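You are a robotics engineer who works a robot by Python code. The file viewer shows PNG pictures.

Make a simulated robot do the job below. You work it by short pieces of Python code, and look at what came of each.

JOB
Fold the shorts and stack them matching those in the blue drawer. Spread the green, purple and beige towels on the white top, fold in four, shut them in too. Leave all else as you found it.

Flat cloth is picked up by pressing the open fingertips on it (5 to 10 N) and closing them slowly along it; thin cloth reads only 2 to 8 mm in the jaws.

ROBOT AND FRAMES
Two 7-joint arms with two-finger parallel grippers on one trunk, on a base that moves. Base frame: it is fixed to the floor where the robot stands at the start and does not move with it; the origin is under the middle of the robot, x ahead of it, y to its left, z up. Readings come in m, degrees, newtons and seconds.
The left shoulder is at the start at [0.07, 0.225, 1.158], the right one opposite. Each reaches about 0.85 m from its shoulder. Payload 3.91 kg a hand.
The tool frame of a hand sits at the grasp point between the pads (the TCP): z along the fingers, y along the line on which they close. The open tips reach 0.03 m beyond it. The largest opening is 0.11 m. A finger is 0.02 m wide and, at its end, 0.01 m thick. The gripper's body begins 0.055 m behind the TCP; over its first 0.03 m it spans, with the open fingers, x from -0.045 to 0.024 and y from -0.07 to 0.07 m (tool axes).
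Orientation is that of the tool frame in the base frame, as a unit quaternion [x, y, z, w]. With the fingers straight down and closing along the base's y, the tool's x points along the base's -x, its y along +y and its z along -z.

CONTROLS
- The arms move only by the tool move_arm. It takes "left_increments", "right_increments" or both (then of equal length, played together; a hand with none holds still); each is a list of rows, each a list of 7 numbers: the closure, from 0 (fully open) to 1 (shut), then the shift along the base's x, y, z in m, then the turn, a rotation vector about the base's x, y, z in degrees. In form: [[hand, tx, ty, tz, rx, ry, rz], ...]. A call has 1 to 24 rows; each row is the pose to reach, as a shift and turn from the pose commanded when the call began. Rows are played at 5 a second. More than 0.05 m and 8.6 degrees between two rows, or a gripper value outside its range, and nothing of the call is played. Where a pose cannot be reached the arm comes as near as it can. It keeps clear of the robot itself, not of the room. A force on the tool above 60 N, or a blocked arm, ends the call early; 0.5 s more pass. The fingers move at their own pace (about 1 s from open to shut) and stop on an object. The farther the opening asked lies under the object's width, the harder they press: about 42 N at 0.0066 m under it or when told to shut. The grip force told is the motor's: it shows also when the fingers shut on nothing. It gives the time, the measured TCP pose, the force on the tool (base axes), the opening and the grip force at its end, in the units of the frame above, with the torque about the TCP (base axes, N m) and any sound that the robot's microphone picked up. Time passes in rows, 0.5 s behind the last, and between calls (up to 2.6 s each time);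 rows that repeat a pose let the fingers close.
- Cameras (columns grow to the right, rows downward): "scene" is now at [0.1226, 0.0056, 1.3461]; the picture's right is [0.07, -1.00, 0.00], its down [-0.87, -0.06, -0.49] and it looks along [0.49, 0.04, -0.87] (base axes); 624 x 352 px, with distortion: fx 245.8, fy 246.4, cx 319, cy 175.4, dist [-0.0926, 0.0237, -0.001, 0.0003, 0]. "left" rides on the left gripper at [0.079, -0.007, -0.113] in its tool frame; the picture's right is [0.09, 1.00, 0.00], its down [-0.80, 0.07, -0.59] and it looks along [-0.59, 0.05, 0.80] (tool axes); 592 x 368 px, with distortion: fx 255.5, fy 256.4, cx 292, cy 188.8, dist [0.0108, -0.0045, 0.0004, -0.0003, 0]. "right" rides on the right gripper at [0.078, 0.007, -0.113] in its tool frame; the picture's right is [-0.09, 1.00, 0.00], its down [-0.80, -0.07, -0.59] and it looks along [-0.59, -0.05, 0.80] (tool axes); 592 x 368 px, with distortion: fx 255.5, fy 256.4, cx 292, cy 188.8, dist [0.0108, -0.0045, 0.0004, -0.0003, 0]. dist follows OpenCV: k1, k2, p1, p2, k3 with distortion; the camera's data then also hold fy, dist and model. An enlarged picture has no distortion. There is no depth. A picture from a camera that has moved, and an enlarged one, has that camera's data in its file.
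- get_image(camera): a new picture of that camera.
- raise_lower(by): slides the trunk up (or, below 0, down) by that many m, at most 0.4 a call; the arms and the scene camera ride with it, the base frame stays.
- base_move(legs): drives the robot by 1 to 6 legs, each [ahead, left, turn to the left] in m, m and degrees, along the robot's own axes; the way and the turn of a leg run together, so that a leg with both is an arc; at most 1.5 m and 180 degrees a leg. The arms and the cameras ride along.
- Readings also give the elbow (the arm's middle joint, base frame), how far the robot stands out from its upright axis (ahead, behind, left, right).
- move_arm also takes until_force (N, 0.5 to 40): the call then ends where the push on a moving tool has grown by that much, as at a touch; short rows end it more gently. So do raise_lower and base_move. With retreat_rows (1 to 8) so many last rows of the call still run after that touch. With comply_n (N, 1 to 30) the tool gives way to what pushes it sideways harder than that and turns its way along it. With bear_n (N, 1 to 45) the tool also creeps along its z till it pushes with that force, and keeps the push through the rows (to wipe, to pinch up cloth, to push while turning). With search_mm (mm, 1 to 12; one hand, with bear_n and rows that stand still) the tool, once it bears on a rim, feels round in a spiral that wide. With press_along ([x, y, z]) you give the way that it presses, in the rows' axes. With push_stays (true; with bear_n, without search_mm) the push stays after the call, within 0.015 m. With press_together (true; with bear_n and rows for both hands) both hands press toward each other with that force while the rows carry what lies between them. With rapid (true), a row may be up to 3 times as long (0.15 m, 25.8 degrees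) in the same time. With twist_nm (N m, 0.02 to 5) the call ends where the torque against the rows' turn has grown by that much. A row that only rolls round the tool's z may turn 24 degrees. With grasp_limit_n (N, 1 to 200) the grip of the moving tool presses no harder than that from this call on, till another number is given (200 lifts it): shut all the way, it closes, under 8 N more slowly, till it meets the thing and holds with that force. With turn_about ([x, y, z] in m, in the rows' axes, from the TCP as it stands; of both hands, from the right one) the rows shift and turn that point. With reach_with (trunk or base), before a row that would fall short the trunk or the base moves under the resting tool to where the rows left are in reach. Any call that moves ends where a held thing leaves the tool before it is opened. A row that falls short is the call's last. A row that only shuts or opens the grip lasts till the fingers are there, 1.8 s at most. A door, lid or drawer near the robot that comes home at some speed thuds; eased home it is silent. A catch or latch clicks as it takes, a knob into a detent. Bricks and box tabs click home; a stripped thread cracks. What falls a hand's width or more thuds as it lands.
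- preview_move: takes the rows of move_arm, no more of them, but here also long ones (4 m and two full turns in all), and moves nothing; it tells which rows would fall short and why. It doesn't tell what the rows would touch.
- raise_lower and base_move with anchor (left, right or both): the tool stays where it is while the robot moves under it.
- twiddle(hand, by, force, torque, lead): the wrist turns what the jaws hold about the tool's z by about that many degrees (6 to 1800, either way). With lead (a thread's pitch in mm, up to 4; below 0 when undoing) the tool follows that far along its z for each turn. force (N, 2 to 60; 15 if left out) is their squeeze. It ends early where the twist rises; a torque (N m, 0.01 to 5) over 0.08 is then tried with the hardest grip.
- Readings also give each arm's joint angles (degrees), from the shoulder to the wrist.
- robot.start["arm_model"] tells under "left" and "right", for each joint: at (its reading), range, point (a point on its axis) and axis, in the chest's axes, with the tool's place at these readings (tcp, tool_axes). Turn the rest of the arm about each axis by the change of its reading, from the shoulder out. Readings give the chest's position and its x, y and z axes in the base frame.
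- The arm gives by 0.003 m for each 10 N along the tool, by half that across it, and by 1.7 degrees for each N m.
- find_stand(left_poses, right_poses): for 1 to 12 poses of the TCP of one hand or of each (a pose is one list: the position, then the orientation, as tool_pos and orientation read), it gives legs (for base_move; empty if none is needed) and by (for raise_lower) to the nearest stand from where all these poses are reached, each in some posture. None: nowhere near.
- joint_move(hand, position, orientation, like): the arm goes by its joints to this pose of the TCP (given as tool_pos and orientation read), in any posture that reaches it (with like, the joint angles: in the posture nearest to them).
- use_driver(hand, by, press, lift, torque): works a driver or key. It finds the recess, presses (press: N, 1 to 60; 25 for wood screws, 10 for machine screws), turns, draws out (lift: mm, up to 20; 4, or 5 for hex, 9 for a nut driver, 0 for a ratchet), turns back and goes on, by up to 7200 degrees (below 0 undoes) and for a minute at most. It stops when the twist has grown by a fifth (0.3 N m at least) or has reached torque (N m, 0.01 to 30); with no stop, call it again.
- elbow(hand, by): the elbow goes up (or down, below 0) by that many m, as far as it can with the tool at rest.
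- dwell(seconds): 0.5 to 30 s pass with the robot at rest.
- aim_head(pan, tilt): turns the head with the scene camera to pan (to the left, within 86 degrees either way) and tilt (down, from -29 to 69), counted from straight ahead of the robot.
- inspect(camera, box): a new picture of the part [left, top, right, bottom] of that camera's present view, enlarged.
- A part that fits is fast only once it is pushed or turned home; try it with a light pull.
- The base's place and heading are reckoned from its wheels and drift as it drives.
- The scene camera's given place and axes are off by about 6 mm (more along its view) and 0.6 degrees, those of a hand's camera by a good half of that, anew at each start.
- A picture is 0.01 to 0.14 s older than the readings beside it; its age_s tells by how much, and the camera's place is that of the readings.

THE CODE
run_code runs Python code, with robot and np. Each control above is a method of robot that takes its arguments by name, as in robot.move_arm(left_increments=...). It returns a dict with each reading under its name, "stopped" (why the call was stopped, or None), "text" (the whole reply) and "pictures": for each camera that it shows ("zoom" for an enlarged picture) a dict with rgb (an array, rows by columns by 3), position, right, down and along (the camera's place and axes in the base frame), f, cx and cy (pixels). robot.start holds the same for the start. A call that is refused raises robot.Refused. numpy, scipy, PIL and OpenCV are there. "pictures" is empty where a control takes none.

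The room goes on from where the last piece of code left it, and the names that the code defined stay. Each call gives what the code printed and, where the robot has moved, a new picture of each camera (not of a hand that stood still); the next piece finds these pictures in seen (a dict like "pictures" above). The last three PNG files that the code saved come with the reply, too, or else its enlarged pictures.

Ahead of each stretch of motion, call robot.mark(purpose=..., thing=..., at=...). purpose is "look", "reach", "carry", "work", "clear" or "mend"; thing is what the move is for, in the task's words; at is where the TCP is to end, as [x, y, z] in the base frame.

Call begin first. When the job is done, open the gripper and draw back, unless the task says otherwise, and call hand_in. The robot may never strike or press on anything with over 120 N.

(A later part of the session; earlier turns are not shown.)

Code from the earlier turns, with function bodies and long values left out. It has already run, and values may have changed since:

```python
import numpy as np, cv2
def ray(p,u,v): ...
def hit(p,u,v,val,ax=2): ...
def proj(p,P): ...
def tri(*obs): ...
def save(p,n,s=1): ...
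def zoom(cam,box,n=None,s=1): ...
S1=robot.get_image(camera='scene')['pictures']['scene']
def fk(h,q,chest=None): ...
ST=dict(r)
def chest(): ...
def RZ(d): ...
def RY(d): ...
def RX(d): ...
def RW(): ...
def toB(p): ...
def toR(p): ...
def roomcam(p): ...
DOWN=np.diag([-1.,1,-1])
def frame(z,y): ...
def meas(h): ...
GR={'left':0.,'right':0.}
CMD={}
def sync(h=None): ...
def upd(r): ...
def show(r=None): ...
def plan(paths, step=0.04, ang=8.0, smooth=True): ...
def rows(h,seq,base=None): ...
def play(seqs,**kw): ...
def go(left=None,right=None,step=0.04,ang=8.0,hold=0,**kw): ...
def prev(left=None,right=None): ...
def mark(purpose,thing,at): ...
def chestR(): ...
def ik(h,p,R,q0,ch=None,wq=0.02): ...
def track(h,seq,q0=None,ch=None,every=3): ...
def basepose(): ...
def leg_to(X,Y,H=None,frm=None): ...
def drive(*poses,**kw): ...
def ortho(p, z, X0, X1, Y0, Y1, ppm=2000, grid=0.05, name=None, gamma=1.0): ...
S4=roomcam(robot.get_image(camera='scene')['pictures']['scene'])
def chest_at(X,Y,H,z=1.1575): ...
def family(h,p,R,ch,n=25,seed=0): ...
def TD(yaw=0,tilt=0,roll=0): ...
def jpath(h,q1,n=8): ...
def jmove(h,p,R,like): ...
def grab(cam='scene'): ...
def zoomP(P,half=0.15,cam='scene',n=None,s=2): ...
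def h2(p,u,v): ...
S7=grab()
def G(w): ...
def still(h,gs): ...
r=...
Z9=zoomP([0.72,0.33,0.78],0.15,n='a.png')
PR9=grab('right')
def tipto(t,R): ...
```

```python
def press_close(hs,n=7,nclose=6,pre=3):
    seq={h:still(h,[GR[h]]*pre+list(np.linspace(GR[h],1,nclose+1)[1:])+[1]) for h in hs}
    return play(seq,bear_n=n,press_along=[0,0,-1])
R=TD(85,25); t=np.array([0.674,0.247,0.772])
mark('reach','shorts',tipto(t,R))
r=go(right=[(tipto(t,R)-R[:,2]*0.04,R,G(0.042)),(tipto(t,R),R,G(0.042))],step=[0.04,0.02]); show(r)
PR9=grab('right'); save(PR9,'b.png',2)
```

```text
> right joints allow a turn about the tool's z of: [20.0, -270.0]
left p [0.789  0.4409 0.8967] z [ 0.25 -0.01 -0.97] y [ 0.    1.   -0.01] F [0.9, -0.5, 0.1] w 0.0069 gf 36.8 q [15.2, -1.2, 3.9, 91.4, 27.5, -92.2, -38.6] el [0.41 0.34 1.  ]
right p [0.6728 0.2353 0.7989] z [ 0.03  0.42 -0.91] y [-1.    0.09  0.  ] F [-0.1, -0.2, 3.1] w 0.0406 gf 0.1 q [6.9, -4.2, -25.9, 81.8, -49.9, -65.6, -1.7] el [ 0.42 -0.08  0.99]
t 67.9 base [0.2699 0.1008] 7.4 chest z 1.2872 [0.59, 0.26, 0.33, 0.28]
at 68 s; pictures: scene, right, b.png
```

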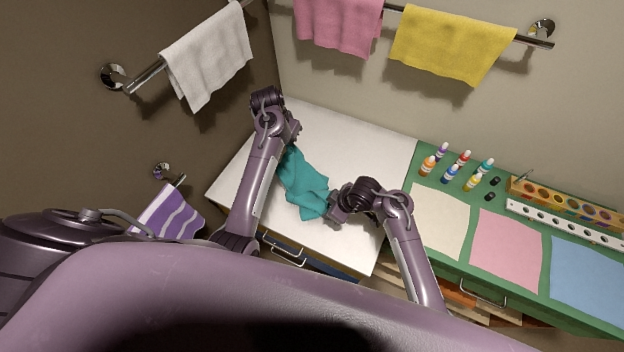

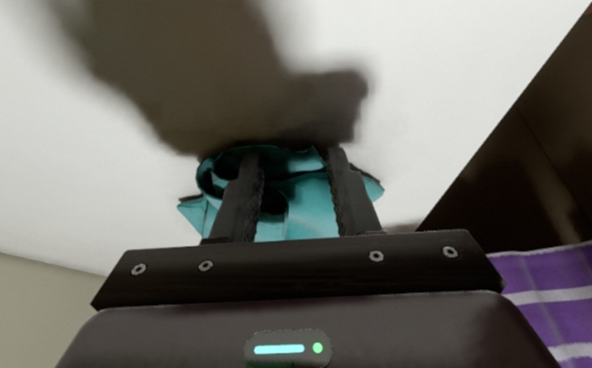

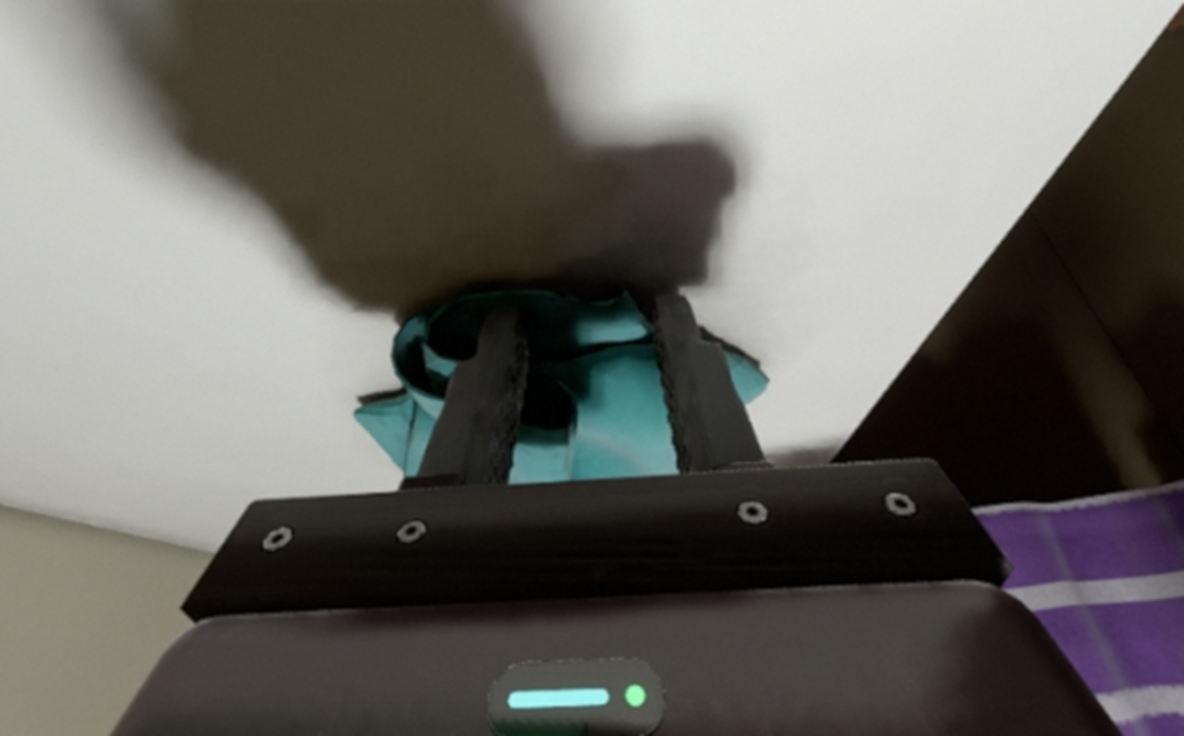

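```python
r=press_close(['right']); show(r)
PR9=grab('right'); save(PR9,'b.png',2)
```

```text
> right joints allow a turn about the tool's z of: [20.0, -270.0]
left p [0.789  0.4408 0.8968] z [ 0.25 -0.01 -0.97] y [ 0.    1.   -0.01] F [0.9, -0.5, 0.0] w 0.0069 gf 36.3 q [15.2, -1.2, 3.9, 91.3, 27.5, -92.2, -38.6] el [0.41 0.34 1.  ]
right p [0.6729 0.235  0.7931] z [ 0.04  0.43 -0.9 ] y [-1.    0.08 -0.  ] F [2.0, 0.2, 7.3] w 0.0083 gf 7.9 q [7.0, -3.4, -26.7, 81.1, -48.7, -63.9, -2.4] el [ 0.42 -0.08  0.99]
t 76.5 base [0.2699 0.1008] 7.4 chest z 1.2873 [0.59, 0.26, 0.33, 0.28]
at 77 s; pictures: scene, right, b.png
```

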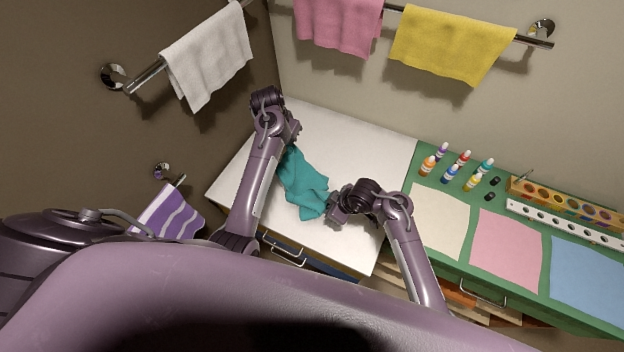

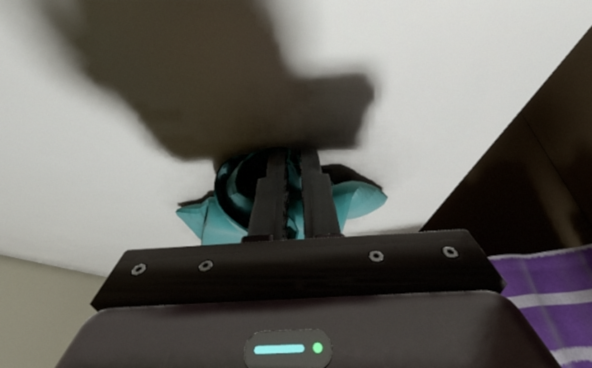

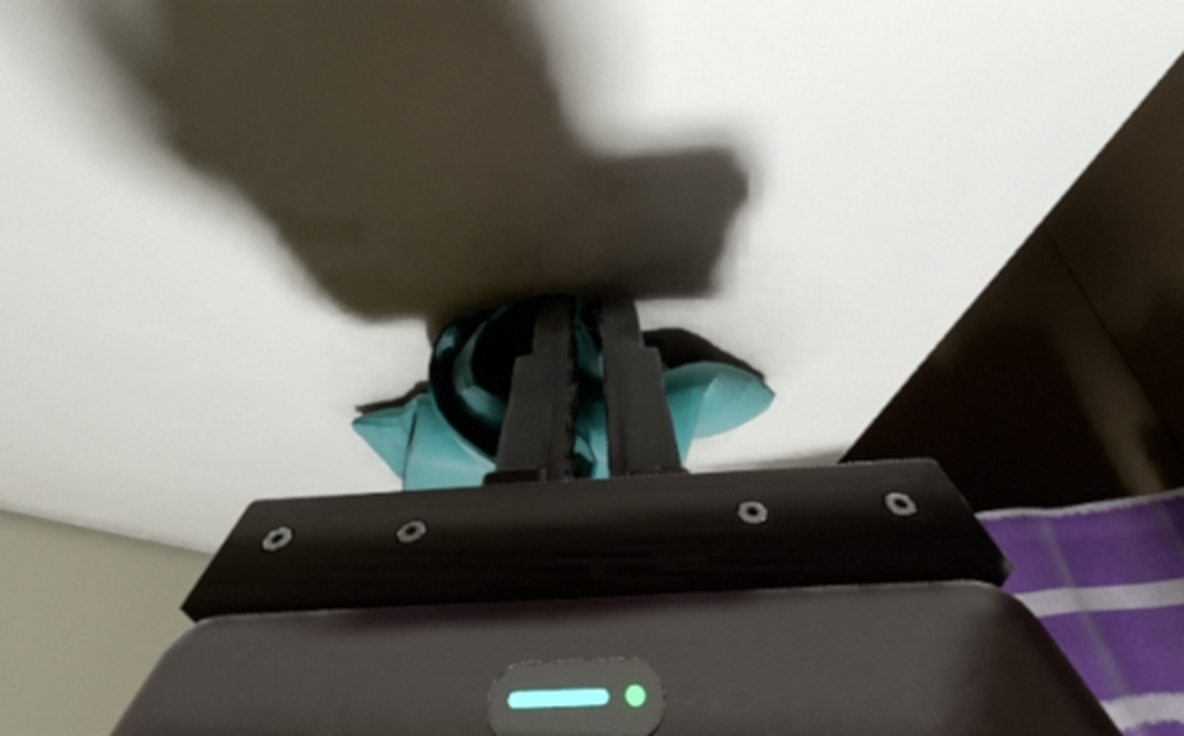

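```python
S1r=roomcam(S1)
print('rose',tri((S1r,470,86),(S7,114,77)),'wt top',tri((S1r,513,87),(S7,162,55)),'wt bot',tri((S1r,494,140),(S7,196,113)),'wt bot far',tri((S1r,562,134),(S7,253,55)))
print('low rose',tri((S1r,429,168),(S7,161,170),(S4,221,19)),'rail end',tri((S1r,446,178),(S7,186,176),(S4,243,19)))
print('low rose2',tri((S1r,247,187),(S4,59,150)),'end',tri((S1r,237,203),(S4,68,166)))
WL=[([0.76,0.43,0.98],TD(0,30),1),([0.72,0.43,1.14],TD(-10,55),1)]
WR=[([0.68,0.16,0.92],TD(55,35),1),([0.72,0.11,1.14],TD(25,55),1)]
prev(left=WL,right=WR)
s=plan({'left':WL,'right':WR})
for h in s: track(h,s[h],every=4)
```

```text
rose (array([0.5635, 0.6416, 1.2196]), [0.003925987409065669, 0.00392598740906563]) wt top (array([0.6392, 0.5846, 1.2317]), [0.003889353118353613, 0.003889353118353647]) wt bot (array([0.6341, 0.5702, 1.0945]), [0.0054169876248905775, 0.005416987624890718]) wt bot far (array([0.8727, 0.5693, 1.0986]), [0.0021792955344398612, 0.0021792955344399683])
low rose (array([0.516 , 0.6556, 0.9639]), [0.0054444667983969824, 0.0017275757627709125, 0.004094331100663306]) rail end (array([0.5276, 0.5785, 0.9733]), [0.008441508123914076, 0.006183676050213267, 0.003295717818531881])
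low rose2 (array([-0.0373,  0.6923,  0.9409]), [0.0034315832149106208, 0.003431583214910501]) end (array([-0.0535,  0.5957,  0.9658]), [0.0025307715392654303, 0.0025307715392652347])
every row is in reach
0 [0.78 0.44 0.92] [ 13.  -2.   4.  97.  28. -92. -39.] err 0.1 0.0 el [0.4  0.34 1.  ]
4 [0.75 0.43 1.  ] [  7.  -9.   8. 118.  27. -91. -46.] err 0.1 0.1 el [0.37 0.29 1.  ]
8 [0.73 0.43 1.11] [ 13. -23.  18. 133.  29. -98. -67.] err 0.2 0.2 el [0.41 0.23 1.02]
9 [0.72 0.43 1.14] [  16.  -23.   18.  136.   35. -101.  -73.] err 0.2 0.2 el [0.42 0.23 1.02]
0 [0.67 0.22 0.82] [  2.  -3. -23.  91. -49. -66.   2.] err 0.2 0.0 el [ 0.39 -0.09  0.99]
4 [0.69 0.15 0.95] [-11.  -4. -16. 122. -44. -74.  15.] err 0.1 0.1 el [ 0.33 -0.09  0.99]
8 [0.71 0.12 1.1 ] [ -0.   6. -22. 138. -31. -83.  34.] err 0.2 0.2 el [ 0.39 -0.13  0.99]
9 [0.72 0.11 1.14] [  6.   7. -23. 140. -30. -88.  40.] err 0.2 0.2 el [ 0.42 -0.14  0.99]
at 77 s; pictures: scene
```

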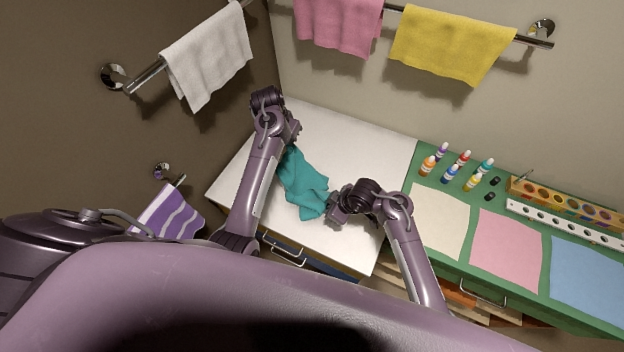

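```python
WL=[([0.78,0.43,0.97],TD(0,30),1),([0.77,0.43,1.14],TD(-5,55),1)]
WR=[([0.70,0.17,0.93],TD(55,35),1),([0.77,0.13,1.14],TD(25,55),1)]
mark('work','shorts',[0.77,0.28,1.14])
r=go(left=WL,right=WR,step=0.035,hold=2); show(r)
Z10=roomcam(zoom('scene',[200,20,440,260],'a.png',2))
```

```text
OFF left 0.1523 22.8
OFF right 0.1971 31.7
STOPPED: stopped in row 6 (right hand): the held thing left the tool; the commanded pose is now the measured one
  > left joints allow a turn about the tool's z of: [60.0, -260.0]
  > right joints allow a turn about the tool's z of: [0.0, -310.0]
  > stopped in row 6 (right hand): the held thing left the tool; the commanded pose is now the measured one
left p [0.7781 0.4308 0.9879] z [ 0.54 -0.01 -0.84] y [ 0.01  1.   -0.01] F [1.4, 0.9, -0.8] w 0.0034 gf 22.4 q [12.0, -6.8, 3.3, 110.0, 50.5, -89.2, -62.5] el [0.39 0.31 1.  ]
right p [0.709  0.1644 0.9558] z [ 0.38  0.47 -0.8 ] y [-0.78  0.63 -0.  ] F [0.5, 0.0, 1.7] w 0.0 gf 29.6 q [-6.3, -7.9, -13.7, 116.8, -47.7, -76.2, 16.1] el [ 0.35 -0.07  0.99]
t 78.7 base [0.2699 0.1008] 7.4 chest z 1.2879 [0.57, 0.26, 0.33, 0.29]
at 79 s; pictures: scene, right, left, a.png
```

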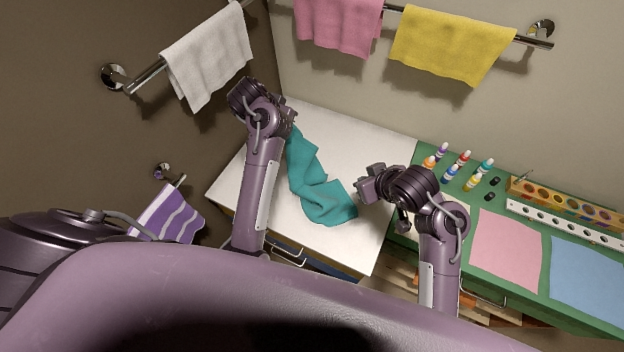

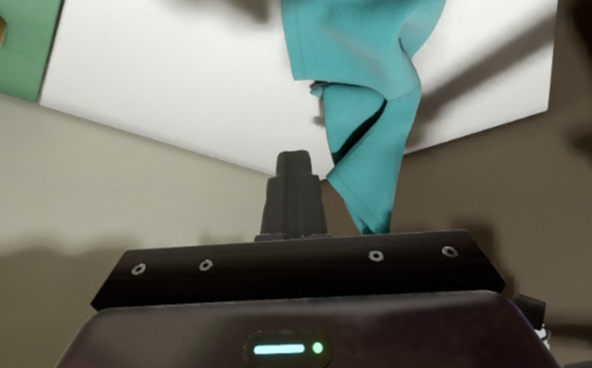

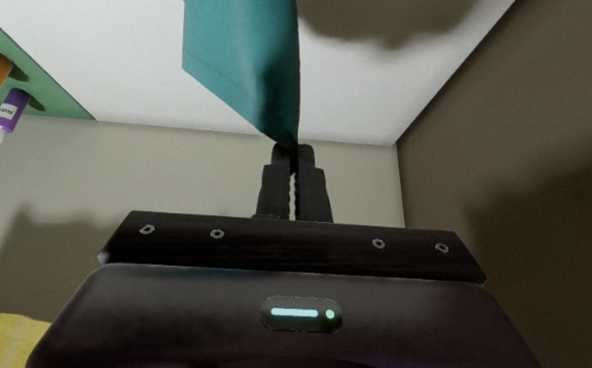

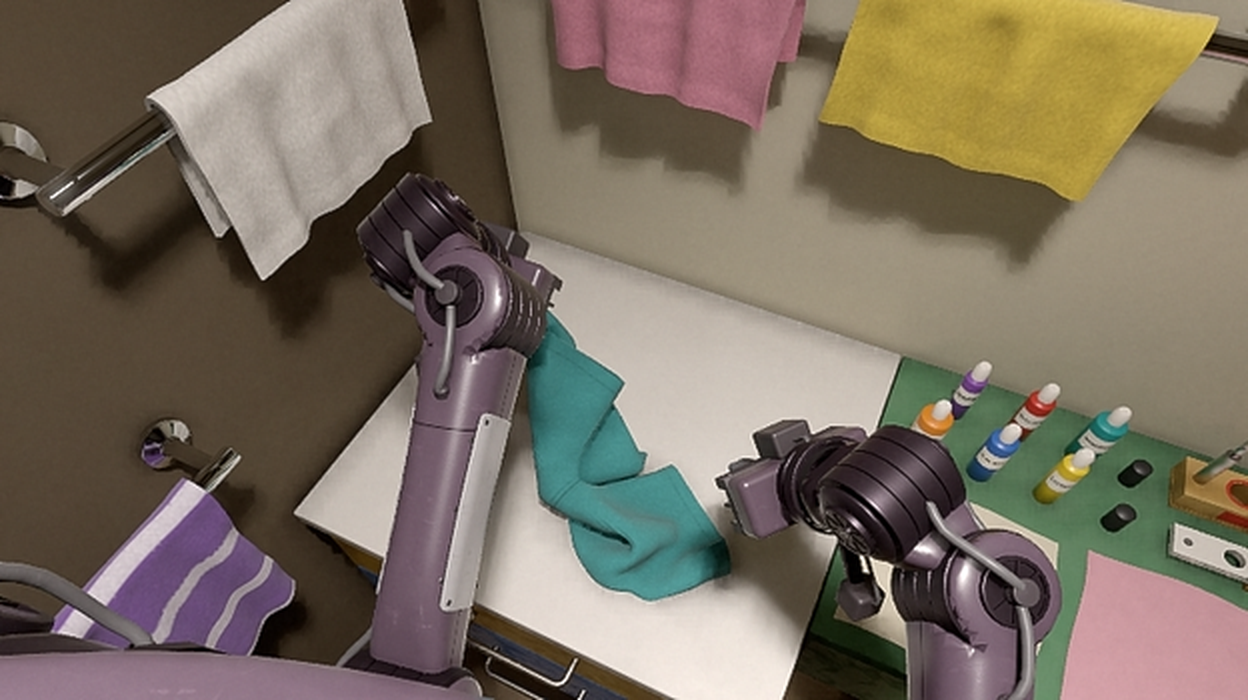

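```python
Z11=roomcam(zoom('scene',[275,125,375,235],'a.png',2))
ZR11=roomcam(zoom('right',[250,0,480,240],'b.png',2))
_=ortho(Z11,0.768,0.58,0.88,0.12,0.46,2500,name='c.png')
```

```text
at 80 s; pictures: a.png, b.png, c.png
```

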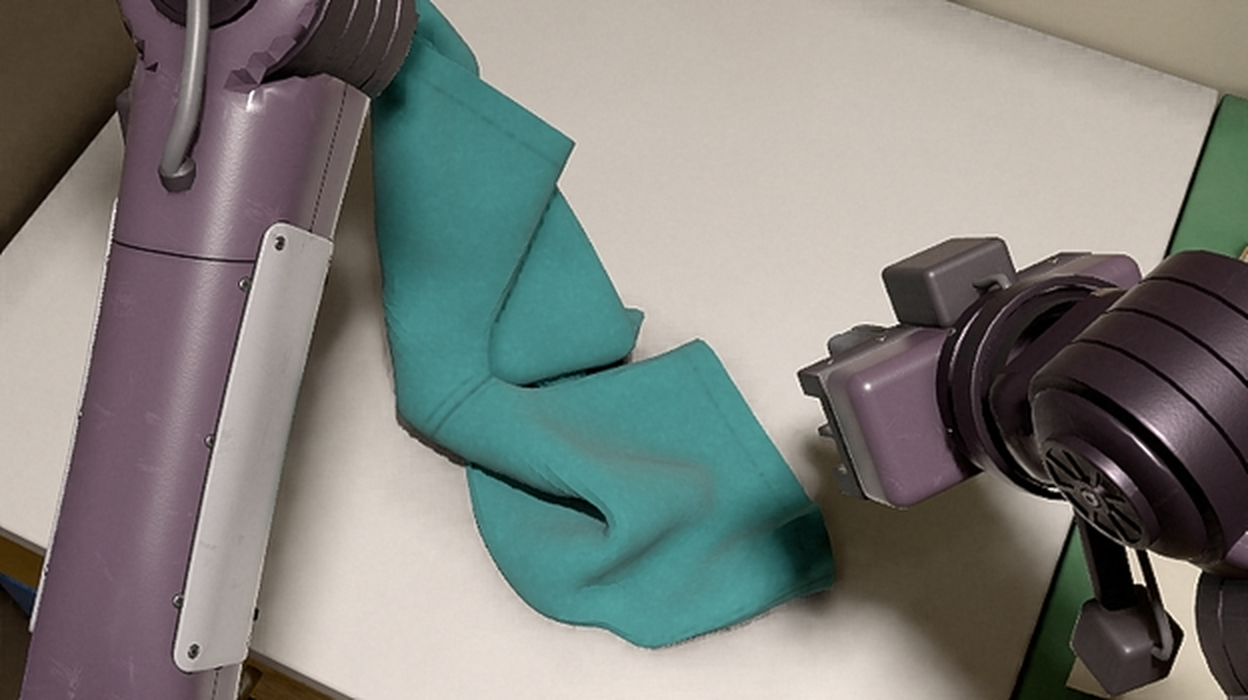

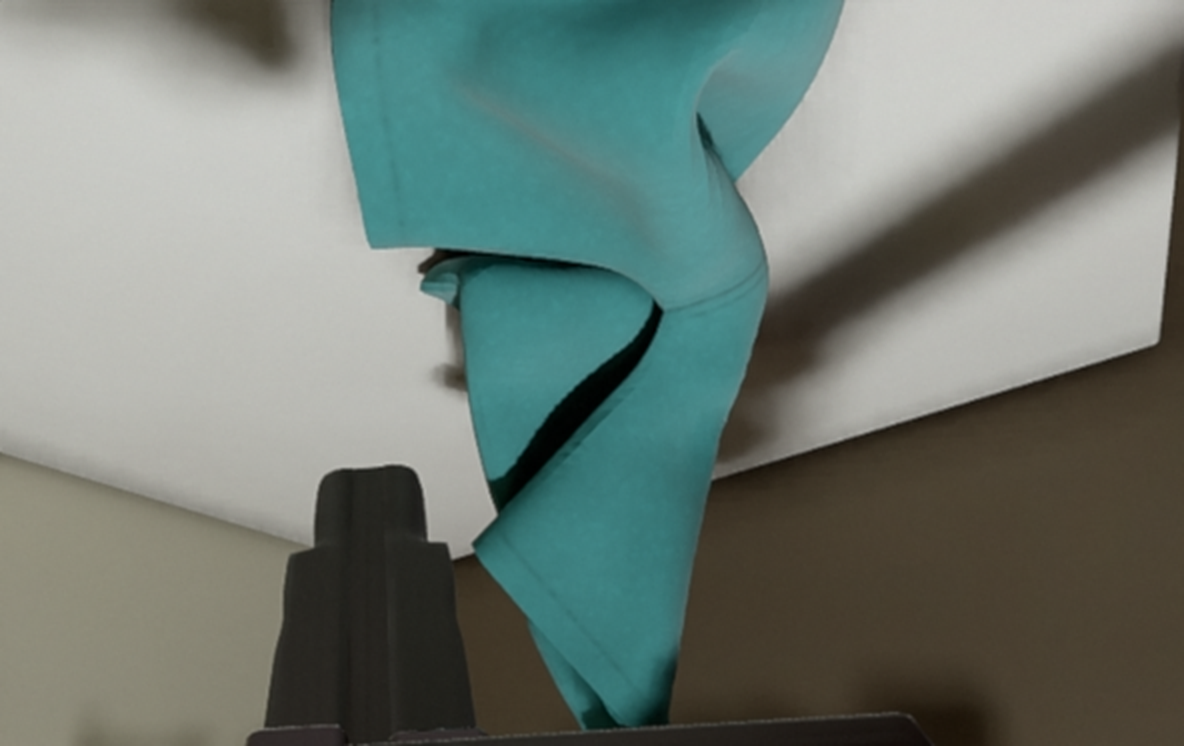

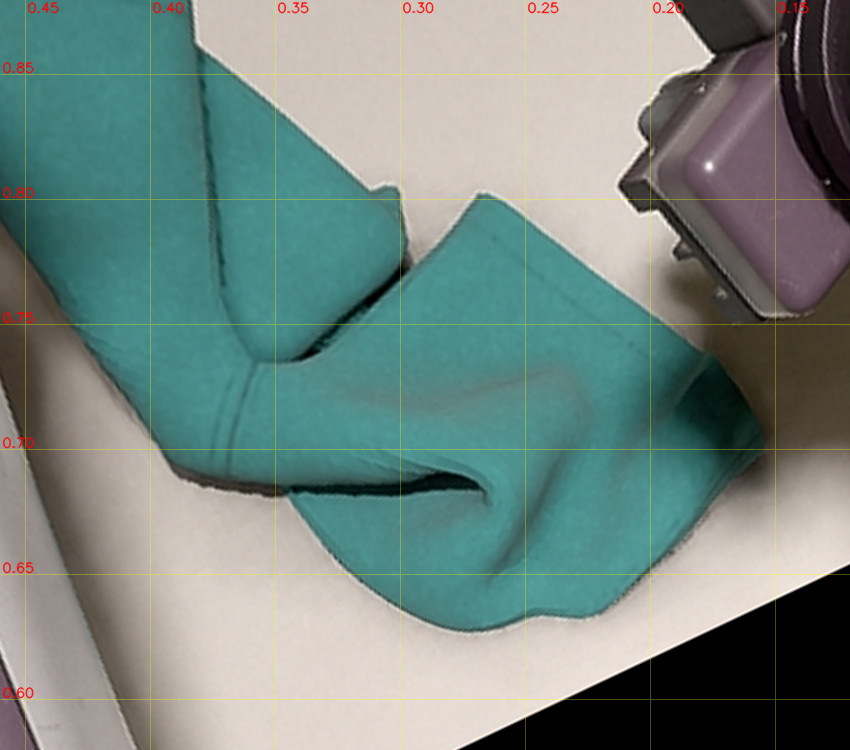

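```python
R=TD(45,8); t=np.array([0.700,0.203,0.776])
mark('mend','shorts',tipto(t,R))
r=go(right=[(tipto(t,R)+[0,0,0.05],R,G(0.06)),(tipto(t,R),R,G(0.06))],step=[0.03,0.02]); show(r)
PRa=grab('right'); save(PRa,'a.png',2)
r=press_close(['right'],n=8,pre=4); show(r)
PR9=grab('right'); save(PR9,'b.png',2)
```

```text
> right joints allow a turn about the tool's z of: [110.0, -320.0]
left p [0.7778 0.431  0.9878] z [ 0.54 -0.01 -0.84] y [ 0.01  1.   -0.01] F [2.5, 0.5, 0.6] w 0.003 gf 41.9 q [11.9, -6.6, 3.2, 110.1, 50.5, -89.4, -62.4] el [0.39 0.31 1.  ]
right p [0.6964 0.2001 0.8056] z [ 0.1   0.1  -0.99] y [-0.71  0.71  0.  ] F [1.4, -0.9, 2.0] w 0.0602 gf 0.0 q [10.2, -3.7, -32.6, 82.7, -31.6, -84.1, 27.0] el [ 0.43 -0.08  1.  ]
t 82.7 base [0.2699 0.1008] 7.4 chest z 1.2879 [0.57, 0.26, 0.33, 0.28]
  > right joints allow a turn about the tool's z of: [100.0, -320.0]
left p [0.7776 0.4311 0.9878] z [ 0.54 -0.01 -0.84] y [ 0.01  1.   -0.01] F [2.7, 0.1, 0.5] w 0.003 gf 41.9 q [11.9, -6.7, 3.3, 110.0, 50.5, -89.3, -62.4] el [0.39 0.31 1.  ]
right p [0.6969 0.2008 0.7937] z [ 0.1   0.1  -0.99] y [-0.71  0.71  0.  ] F [0.8, 0.9, 7.4] w 0.0039 gf 14.7 q [10.9, -3.3, -33.6, 80.4, -30.6, -82.1, 27.0] el [ 0.44 -0.08  1.  ]
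t 101.4 base [0.2699 0.1008] 7.4 chest z 1.2879 [0.57, 0.26, 0.33, 0.29]
at 101 s; pictures: scene, right, a.png, b.png
```

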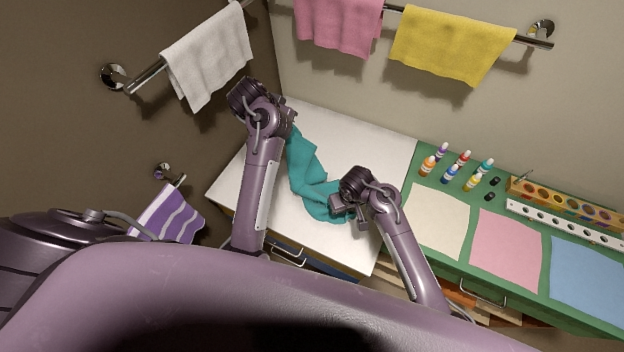

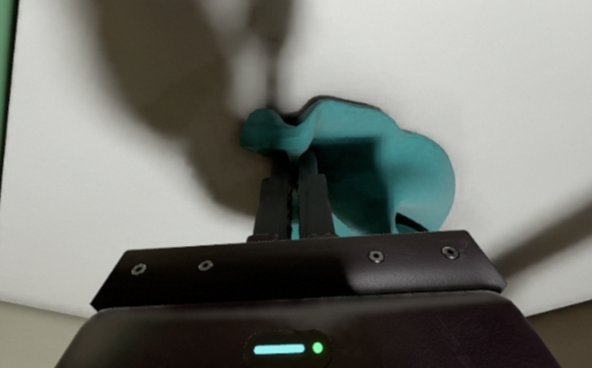

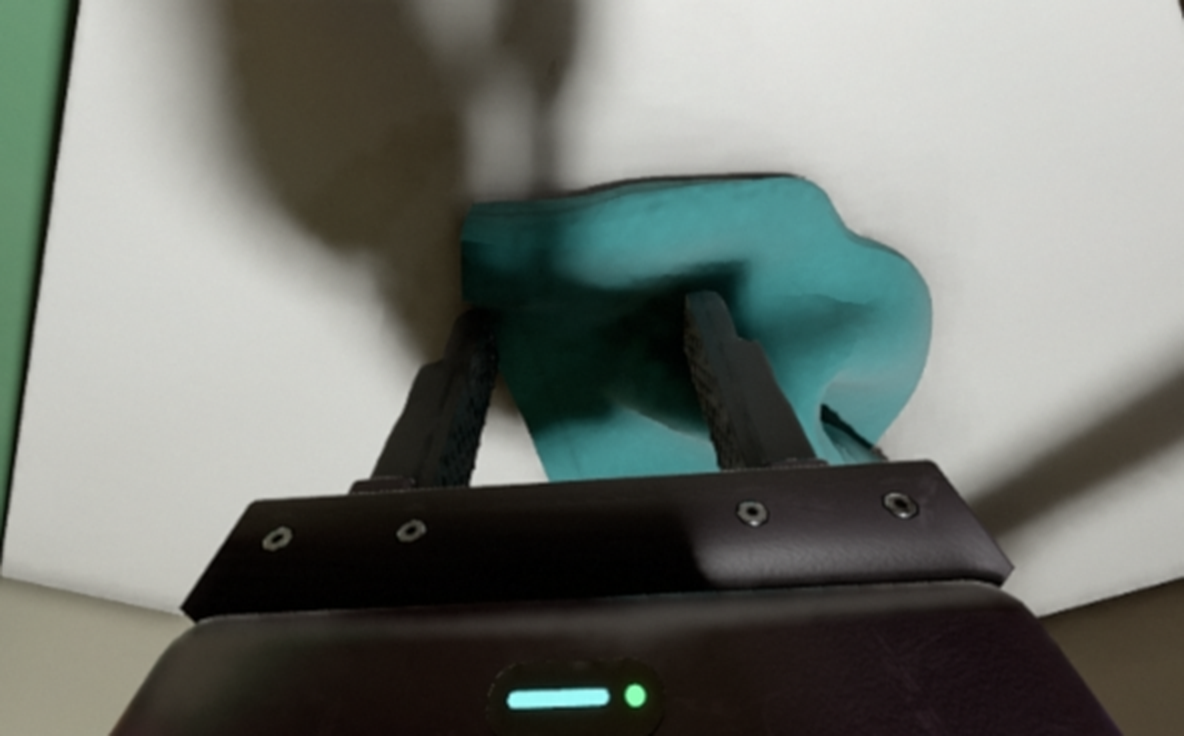

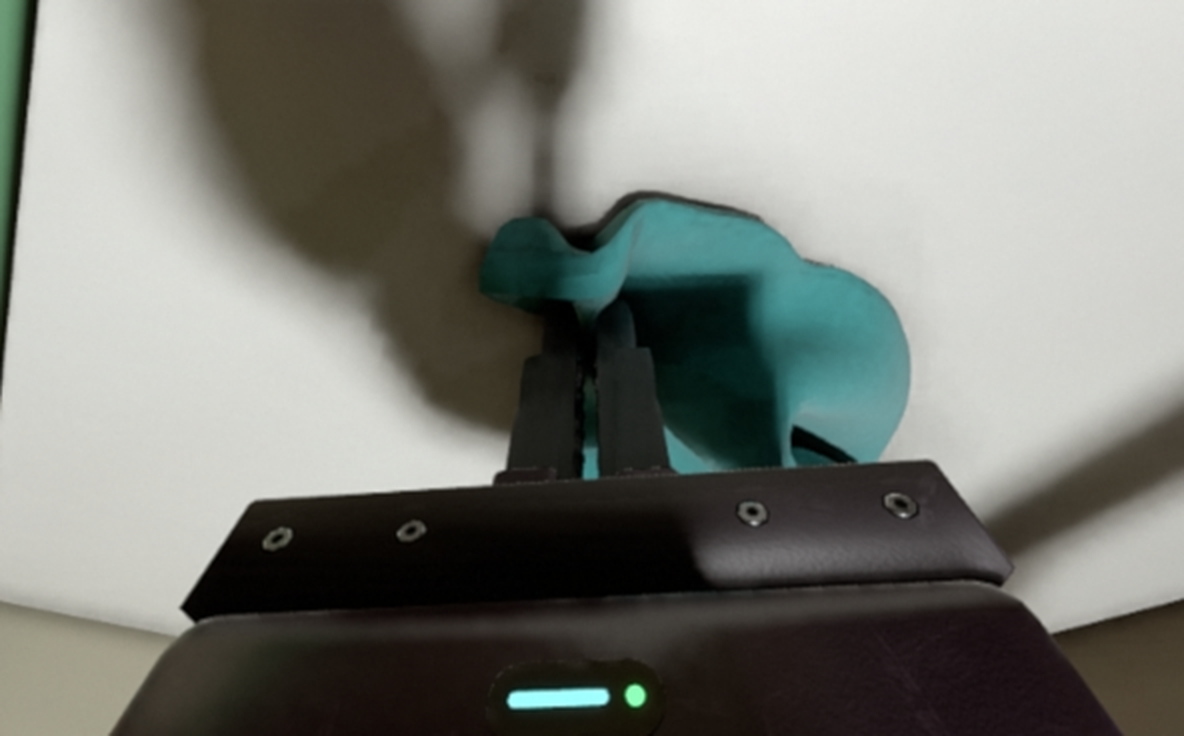

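```python
mark('work','shorts',[0.77,0.28,1.14])
r=go(right=[([0.70,0.20,0.82],None,1),([0.73,0.18,0.97],TD(35,30),1)],step=[0.008,0.025]); show(r)
if not r['stopped']:
    r=go(left=[([0.77,0.43,1.14],TD(-5,55),1)],right=[([0.77,0.15,1.13],TD(25,55),1)],step=0.025,hold=2); show(r)
Z10=roomcam(zoom('scene',[200,20,440,260],'a.png',2))
```

```text
> right joints allow a turn about the tool's z of: [230.0, -250.0]
left p [0.7779 0.4309 0.9879] z [ 0.54 -0.01 -0.84] y [ 0.01  1.   -0.01] F [2.3, 1.3, 0.2] w 0.003 gf 42.2 q [11.9, -6.7, 3.2, 110.1, 50.5, -89.4, -62.4] el [0.39 0.31 1.  ]
right p [0.7299 0.1803 0.9677] z [ 0.41  0.29 -0.87] y [-0.58  0.81 -0.01] F [2.8, 0.9, 0.7] w 0.0039 gf 13.9 q [5.6, -0.6, -28.2, 112.2, -29.5, -86.8, 30.6] el [ 0.41 -0.1   0.99]
t 104.0 base [0.2699 0.1008] 7.4 chest z 1.2879 [0.57, 0.26, 0.33, 0.29]
  > left joints allow a turn about the tool's z of: [0.0, -30.0]
  > right joints allow a turn about the tool's z of: [210.0, -260.0]
left p [0.7704 0.4296 1.1404] z [ 0.82 -0.07 -0.57] y [0.09 1.   0.  ] F [3.7, 1.0, -0.7] w 0.003 gf 42.2 q [20.3, -8.2, 4.3, 125.8, 67.0, -96.1, -82.3] el [0.44 0.31 1.02]
right p [0.77   0.1497 1.1281] z [ 0.75  0.34 -0.57] y [-0.42  0.91 -0.01] F [2.9, 0.9, 1.5] w 0.0039 gf 14.6 q [18.2, 12.4, -32.0, 128.0, -21.5, -83.1, 43.3] el [ 0.48 -0.15  1.01]
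t 106.1 base [0.2699 0.1008] 7.4 chest z 1.2884 [0.57, 0.26, 0.35, 0.35]
at 106 s; pictures: scene, right, left, a.png
```

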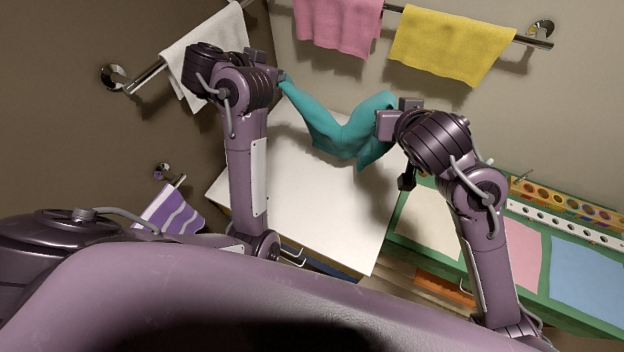

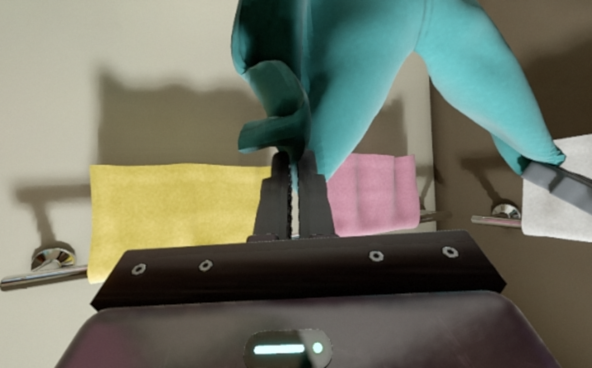

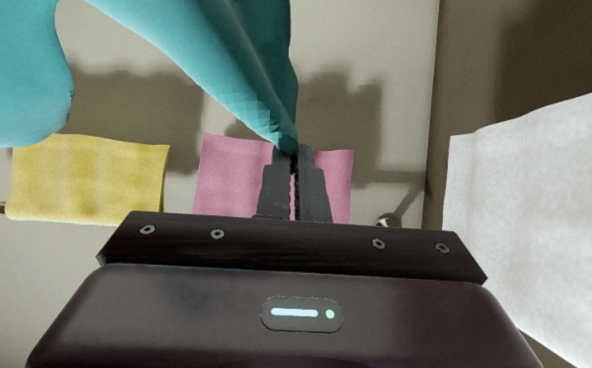

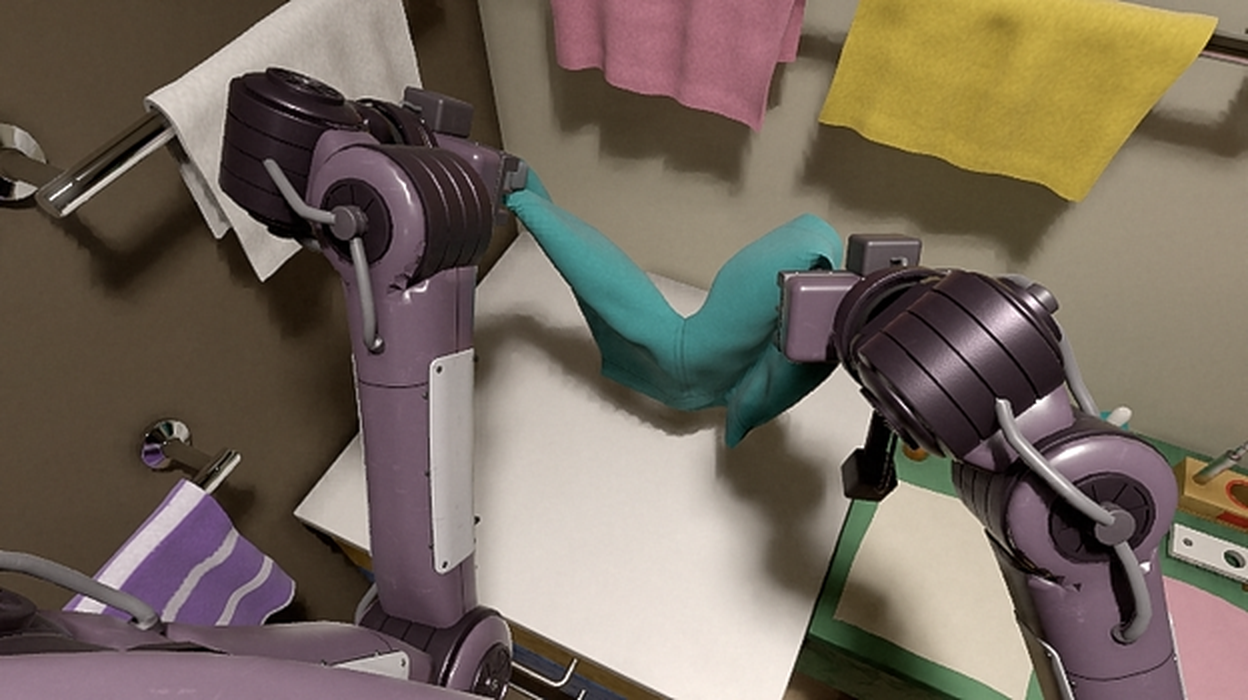

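```python
WL=[([0.87,0.44,1.10],TD(-5,55),1),([0.85,0.445,1.04],TD(-5,50),1),([0.62,0.46,0.83],TD(-5,15),1),([0.595,0.46,0.805],TD(-5,10),1)]
WR=[([0.87,0.15,1.08],TD(25,55),1),([0.85,0.15,1.02],TD(28,50),1),([0.635,0.16,0.83],TD(40,15),1),([0.61,0.16,0.805],TD(45,12),1)]
t=prev(left=WL,right=WR)
if 'every row' in t:
    mark('work','shorts',[0.60,0.31,0.805])
    r=go(left=WL,right=WR,step=[0.03,0.025,0.03,0.02]); show(r)
    Z12=zoomP([0.75,0.31,0.77],0.2,n='a.png')
```

```text
left hand would fall short: row 1, 2, 3, 4 (row 1: the arm would meet the robot's body; short by 0.083 m and 0.0 degrees; another posture of the arm reaches the last pose; with reach_with the robot looks for a place from which the rows are in reach)
at 108 s; pictures: scene
```

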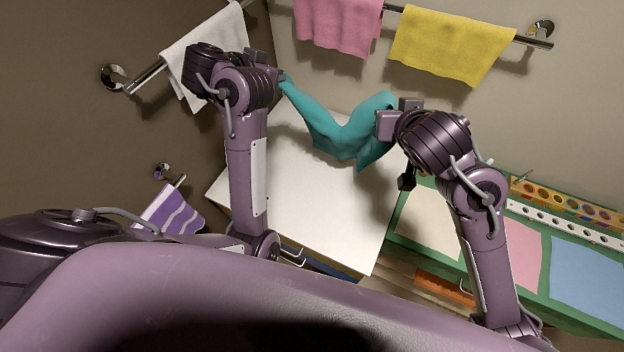

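```python
def TT(yaw,tilt,psi): return RZ(psi)@RY(-tilt)@RZ(yaw-psi)@DOWN
for psi in (8,15):
    WL=[([0.87,0.44,1.10],TD(psi,55),1),([0.85,0.445,1.04],TD(psi,50),1),([0.62,0.46,0.83],TT(0,15,20),1),([0.595,0.46,0.805],TT(0,10,20),1)]
    t=prev(left=WL,right=WR)
    if 'every row' in t: break
if 'every row' in t:
    mark('work','shorts',[0.60,0.31,0.805])
    r=go(left=WL,right=WR,step=[0.03,0.025,0.03,0.02]); show(r)
    Z12=zoomP([0.75,0.31,0.77],0.2,n='a.png')
```

```text
left hand would fall short: row 1, 2, 3, 4 (row 1: the arm would meet the robot's body; short by 0.084 m and 10.0 degrees; another posture of the arm reaches the last pose; with reach_with the robot looks for a place from which the rows are in reach)
left hand would fall short: row 1, 2, 3, 4 (row 1: the arm would meet the robot's body; short by 0.084 m and 15.0 degrees; another posture of the arm reaches the last pose; with reach_with the robot looks for a place from which the rows are in reach)
at 108 s; pictures: scene
```

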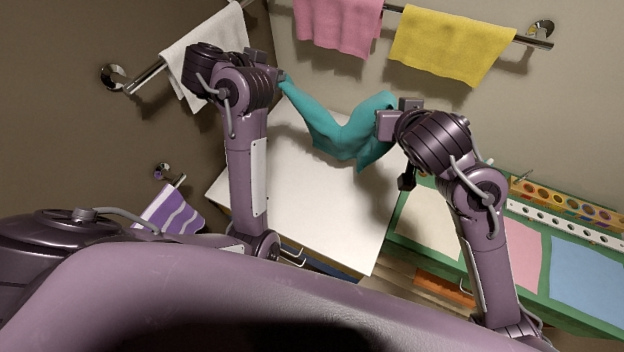

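```python
p0,R0=CMD['left']
for nm,p,R in [('x+',p0+[0.03,0,0],R0),('z-',p0+[0,0,-0.04],R0),('y+',p0+[0,0.02,0],R0),('y-',p0+[0,-0.03,0],R0),('tilt65',p0,TD(-5,65)),('tilt45',p0,TD(-5,45)),('yaw10',p0,TD(8,55)),('yaw-15',p0,TD(-15,55)),('x+tilt',p0+[0.1,0,-0.04],TD(0,70))]:
    q,e,ea,P=ik('left',p,R,ST['left_joint angles'],wq=0.2)
    print(nm,q.round(0),P[3].round(3),end=' '); prev(left=[(p,R,1)])
print(ST['left_joint angles'],toR(ST['left_elbow']))
```

```text
x+ [ 26. -13.   8. 119.  66. -92. -86.] [0.463 0.286 1.033] every row is in reach
z- [ 20. -23.  14. 124.  65. -89. -96.] [0.44  0.235 1.035] left hand would fall short: row 1 (row 1: the arm would meet the robot's body; short by 0.02 m and 0.0 degrees; another posture of the arm reaches the last pose; with reach_with the robot looks for a place from which the rows are in reach)
y+ [ 23.  -9.   9. 124.  66. -98. -86.] [0.448 0.305 1.022] every row is in reach
y- [ 18.  -8.  -2. 127.  68. -93. -78.] [0.427 0.305 1.012] every row is in reach
tilt65 [  28.  -23.   16.  125.   84.  -92. -116.] [0.47  0.24  1.051] left hand would fall short: row 1 (row 1: the arm would meet the robot's body; short by 0.0 m and 10.0 degrees; another posture of the arm reaches the last pose; with reach_with the robot looks for a place from which the rows are in reach)
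tilt45 [  22.    7.   -3.  122.   62. -106.  -64.] [0.435 0.385 1.02 ] every row is in reach
yaw10 [ 18.   1.  -7. 126.  74. -86. -67.] [0.42  0.349 1.009] every row is in reach
yaw-15 [  24.  -11.   12.  122.   64. -105.  -92.] [0.455 0.299 1.027] every row is in reach
x+tilt [ 17. -23.  24. 110. -19. -56. -20.] [0.424 0.236 1.027] left hand would fall short: row 1 (row 1: the arm would meet the robot's body; short by 0.106 m and 16.0 degrees; another posture of the arm reaches the last pose; with reach_with the robot looks for a place from which the rows are in reach)
[20.3, -8.2, 4.3, 125.8, 67.0, -96.1, -82.3] [0.4361 0.3062 1.0171]
at 108 s; pictures: scene
```

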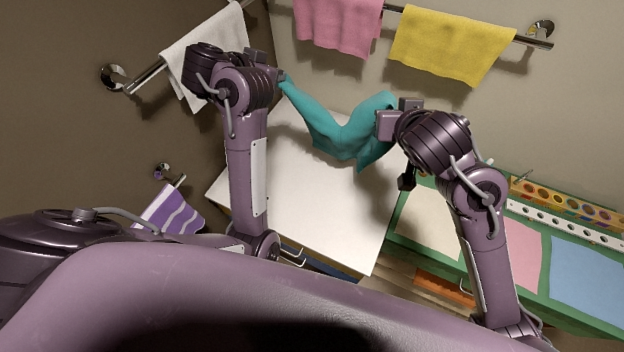

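```python
def prevq(left=None,right=None,step=0.04):
    s=plan({h:v for h,v in(('left',left),('right',right)) if v},step)
    N=len(next(iter(s.values()))); idx=np.unique(np.linspace(0,N-1,min(N,24)).round().astype(int))
    return robot.preview_move(**{h+'_increments':rows(h,[s[h][i] for i in idx]) for h in s})['text']
ok=None
for tilt,psi in ((40,10),(35,10),(40,20),(30,15),(30,5)):
    WL=[([0.87,0.44,1.10],TD(psi,tilt),1),([0.85,0.445,1.04],TD(psi,tilt-5),1),([0.62,0.46,0.83],TT(0,8,20),1),([0.595,0.46,0.805],TT(0,5,20),1)]
    t=prevq(left=WL,right=WR); print(tilt,psi,t[:150])
    if 'every row' in t: ok=WL; break
if ok: track('left',plan({'left':ok})['left'])
```

```text
40 10 every row is in reach
0 [0.81 0.43 1.13] [ 25.  -4.  -0. 115.  69. -92. -74.] err 0.2 0.2 el [0.46 0.33 1.02]
3 [0.85 0.44 1.05] [ 31.   0.  -6.  94.  71. -88. -63.] err 0.1 0.1 el [0.48 0.35 1.04]
6 [0.77 0.45 0.97] [ 16.   7.  -9. 102.  73. -95. -64.] err 0.1 0.0 el [0.41 0.38 1.01]
9 [0.68 0.46 0.89] [  2.   8.  -6. 106.  73. -95. -70.] err 0.1 0.1 el [0.34 0.38 0.99]
12 [0.6  0.46 0.8 ] [ -9.  -0.   3. 103.  70. -89. -80.] err 0.2 0.1 el [0.29 0.33 0.99]
at 108 s; pictures: scene
```

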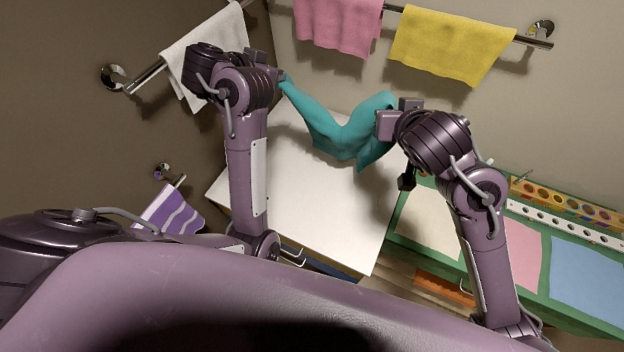

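```python
mark('work','shorts',[0.60,0.31,0.805])
r=go(left=WL,right=WR,step=[0.03,0.025,0.03,0.02]); show(r)
Z12=zoomP([0.75,0.31,0.77],0.2,n='a.png')
```

```text
> left joints allow a turn about the tool's z of: [210.0, -260.0]
  > right joints allow a turn about the tool's z of: [200.0, -330.0]
left p [0.5944 0.4595 0.8059] z [ 0.08  0.03 -1.  ] y [-0.    1.    0.03] F [2.0, -1.5, 0.9] w 0.003 gf 41.6 q [-10.6, -0.5, 3.8, 105.4, 62.0, -89.4, -73.0] el [0.27 0.33 0.99]
right p [0.6096 0.1586 0.8036] z [ 0.15  0.15 -0.98] y [-0.71  0.7  -0.01] F [0.8, -0.2, 4.2] w 0.0039 gf 14.3 q [-2.1, 10.6, -39.8, 102.6, -35.0, -80.0, 38.5] el [ 0.38 -0.16  0.99]
t 112.4 base [0.2699 0.1008] 7.4 chest z 1.2875 [0.41, 0.26, 0.37, 0.34]
at 112 s; pictures: scene, right, left, a.png
```

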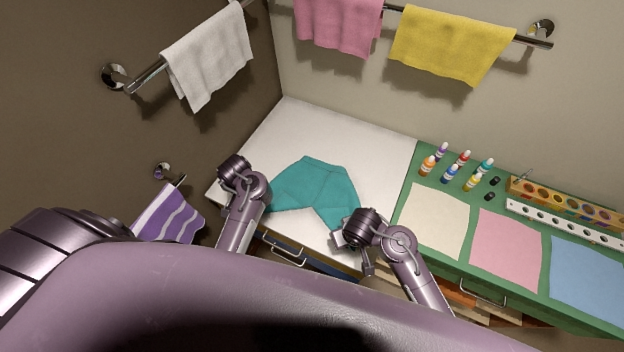

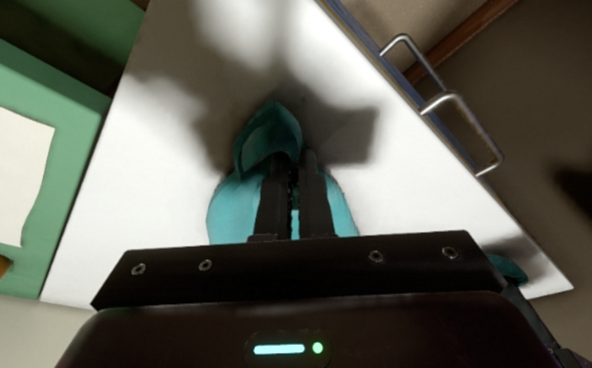

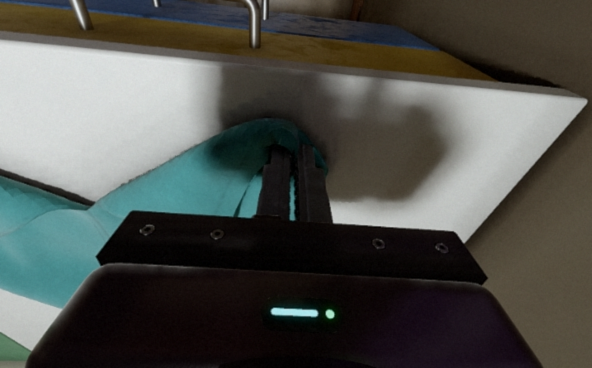

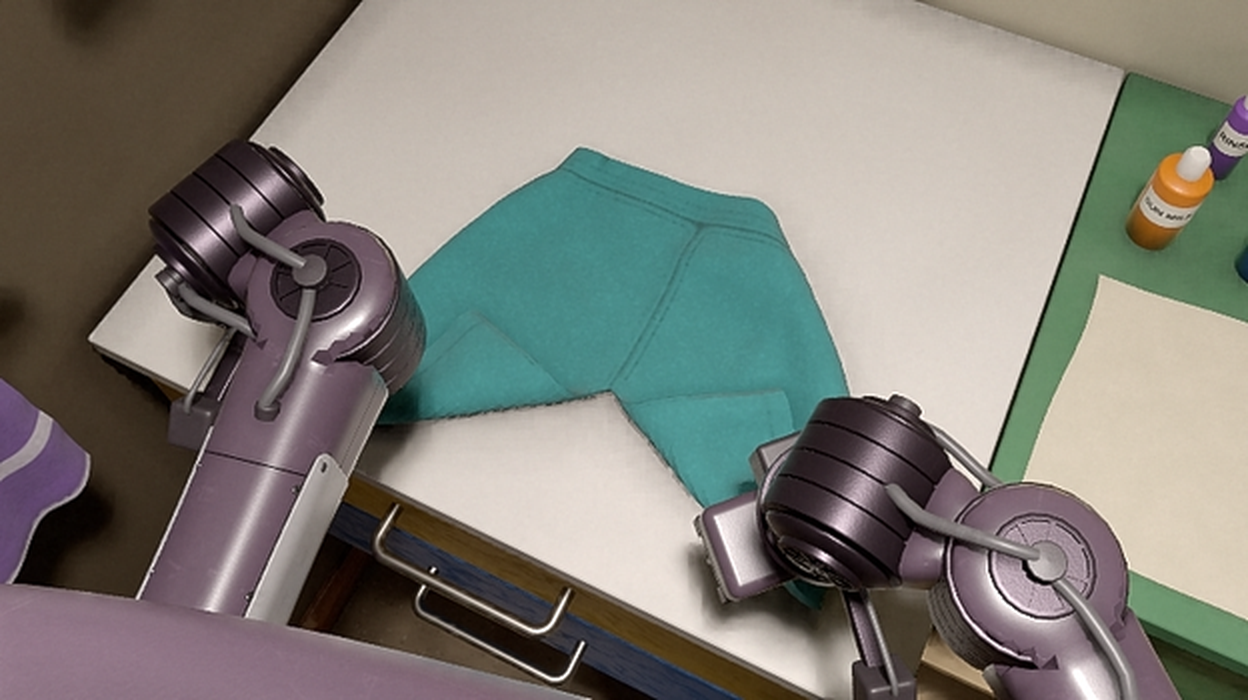

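```python
mark('clear','shorts',[0.62,0.30,0.92])
r=go(left=[(None,None,G(0.035))],right=[(None,None,G(0.035))])
r=go(left=[([0.594,0.462,0.85],None,G(0.04)),([0.64,0.50,0.92],TT(10,15,30),G(0.05))],right=[([0.61,0.155,0.85],None,G(0.04)),([0.64,0.06,0.92],TT(25,15,25),G(0.05))],step=0.035); show(r)
ZT=0.760
Z13=zoomP([0.74,0.31,0.77],0.2,n='a.png')
_=ortho(Z13,0.766,0.53,0.97,0.06,0.56,2000,name='b.png')
```

```text
> left joints allow a turn about the tool's z of: [180.0, 0.0]
  > right joints allow a turn about the tool's z of: [190.0, -10.0]
left p [0.64   0.4999 0.9205] z [ 0.23  0.13 -0.97] y [-0.18  0.98  0.09] F [0.4, 0.2, -0.3] w 0.05 gf 0.0 q [-5.2, 20.2, -4.4, 115.8, 66.6, -103.0, -53.1] el [0.29 0.43 1.  ]
right p [0.6399 0.0597 0.9177] z [ 0.24  0.11 -0.96] y [-0.43  0.9  -0.  ] F [0.5, -1.5, 2.1] w 0.0498 gf 0.0 q [-17.3, -1.5, -14.0, 127.1, -38.0, -96.6, 31.7] el [ 0.3  -0.11  1.  ]
t 114.8 base [0.2699 0.1008] 7.4 chest z 1.2873 [0.45, 0.26, 0.4, 0.28]
at 115 s; pictures: scene, right, left, a.png, b.png
```

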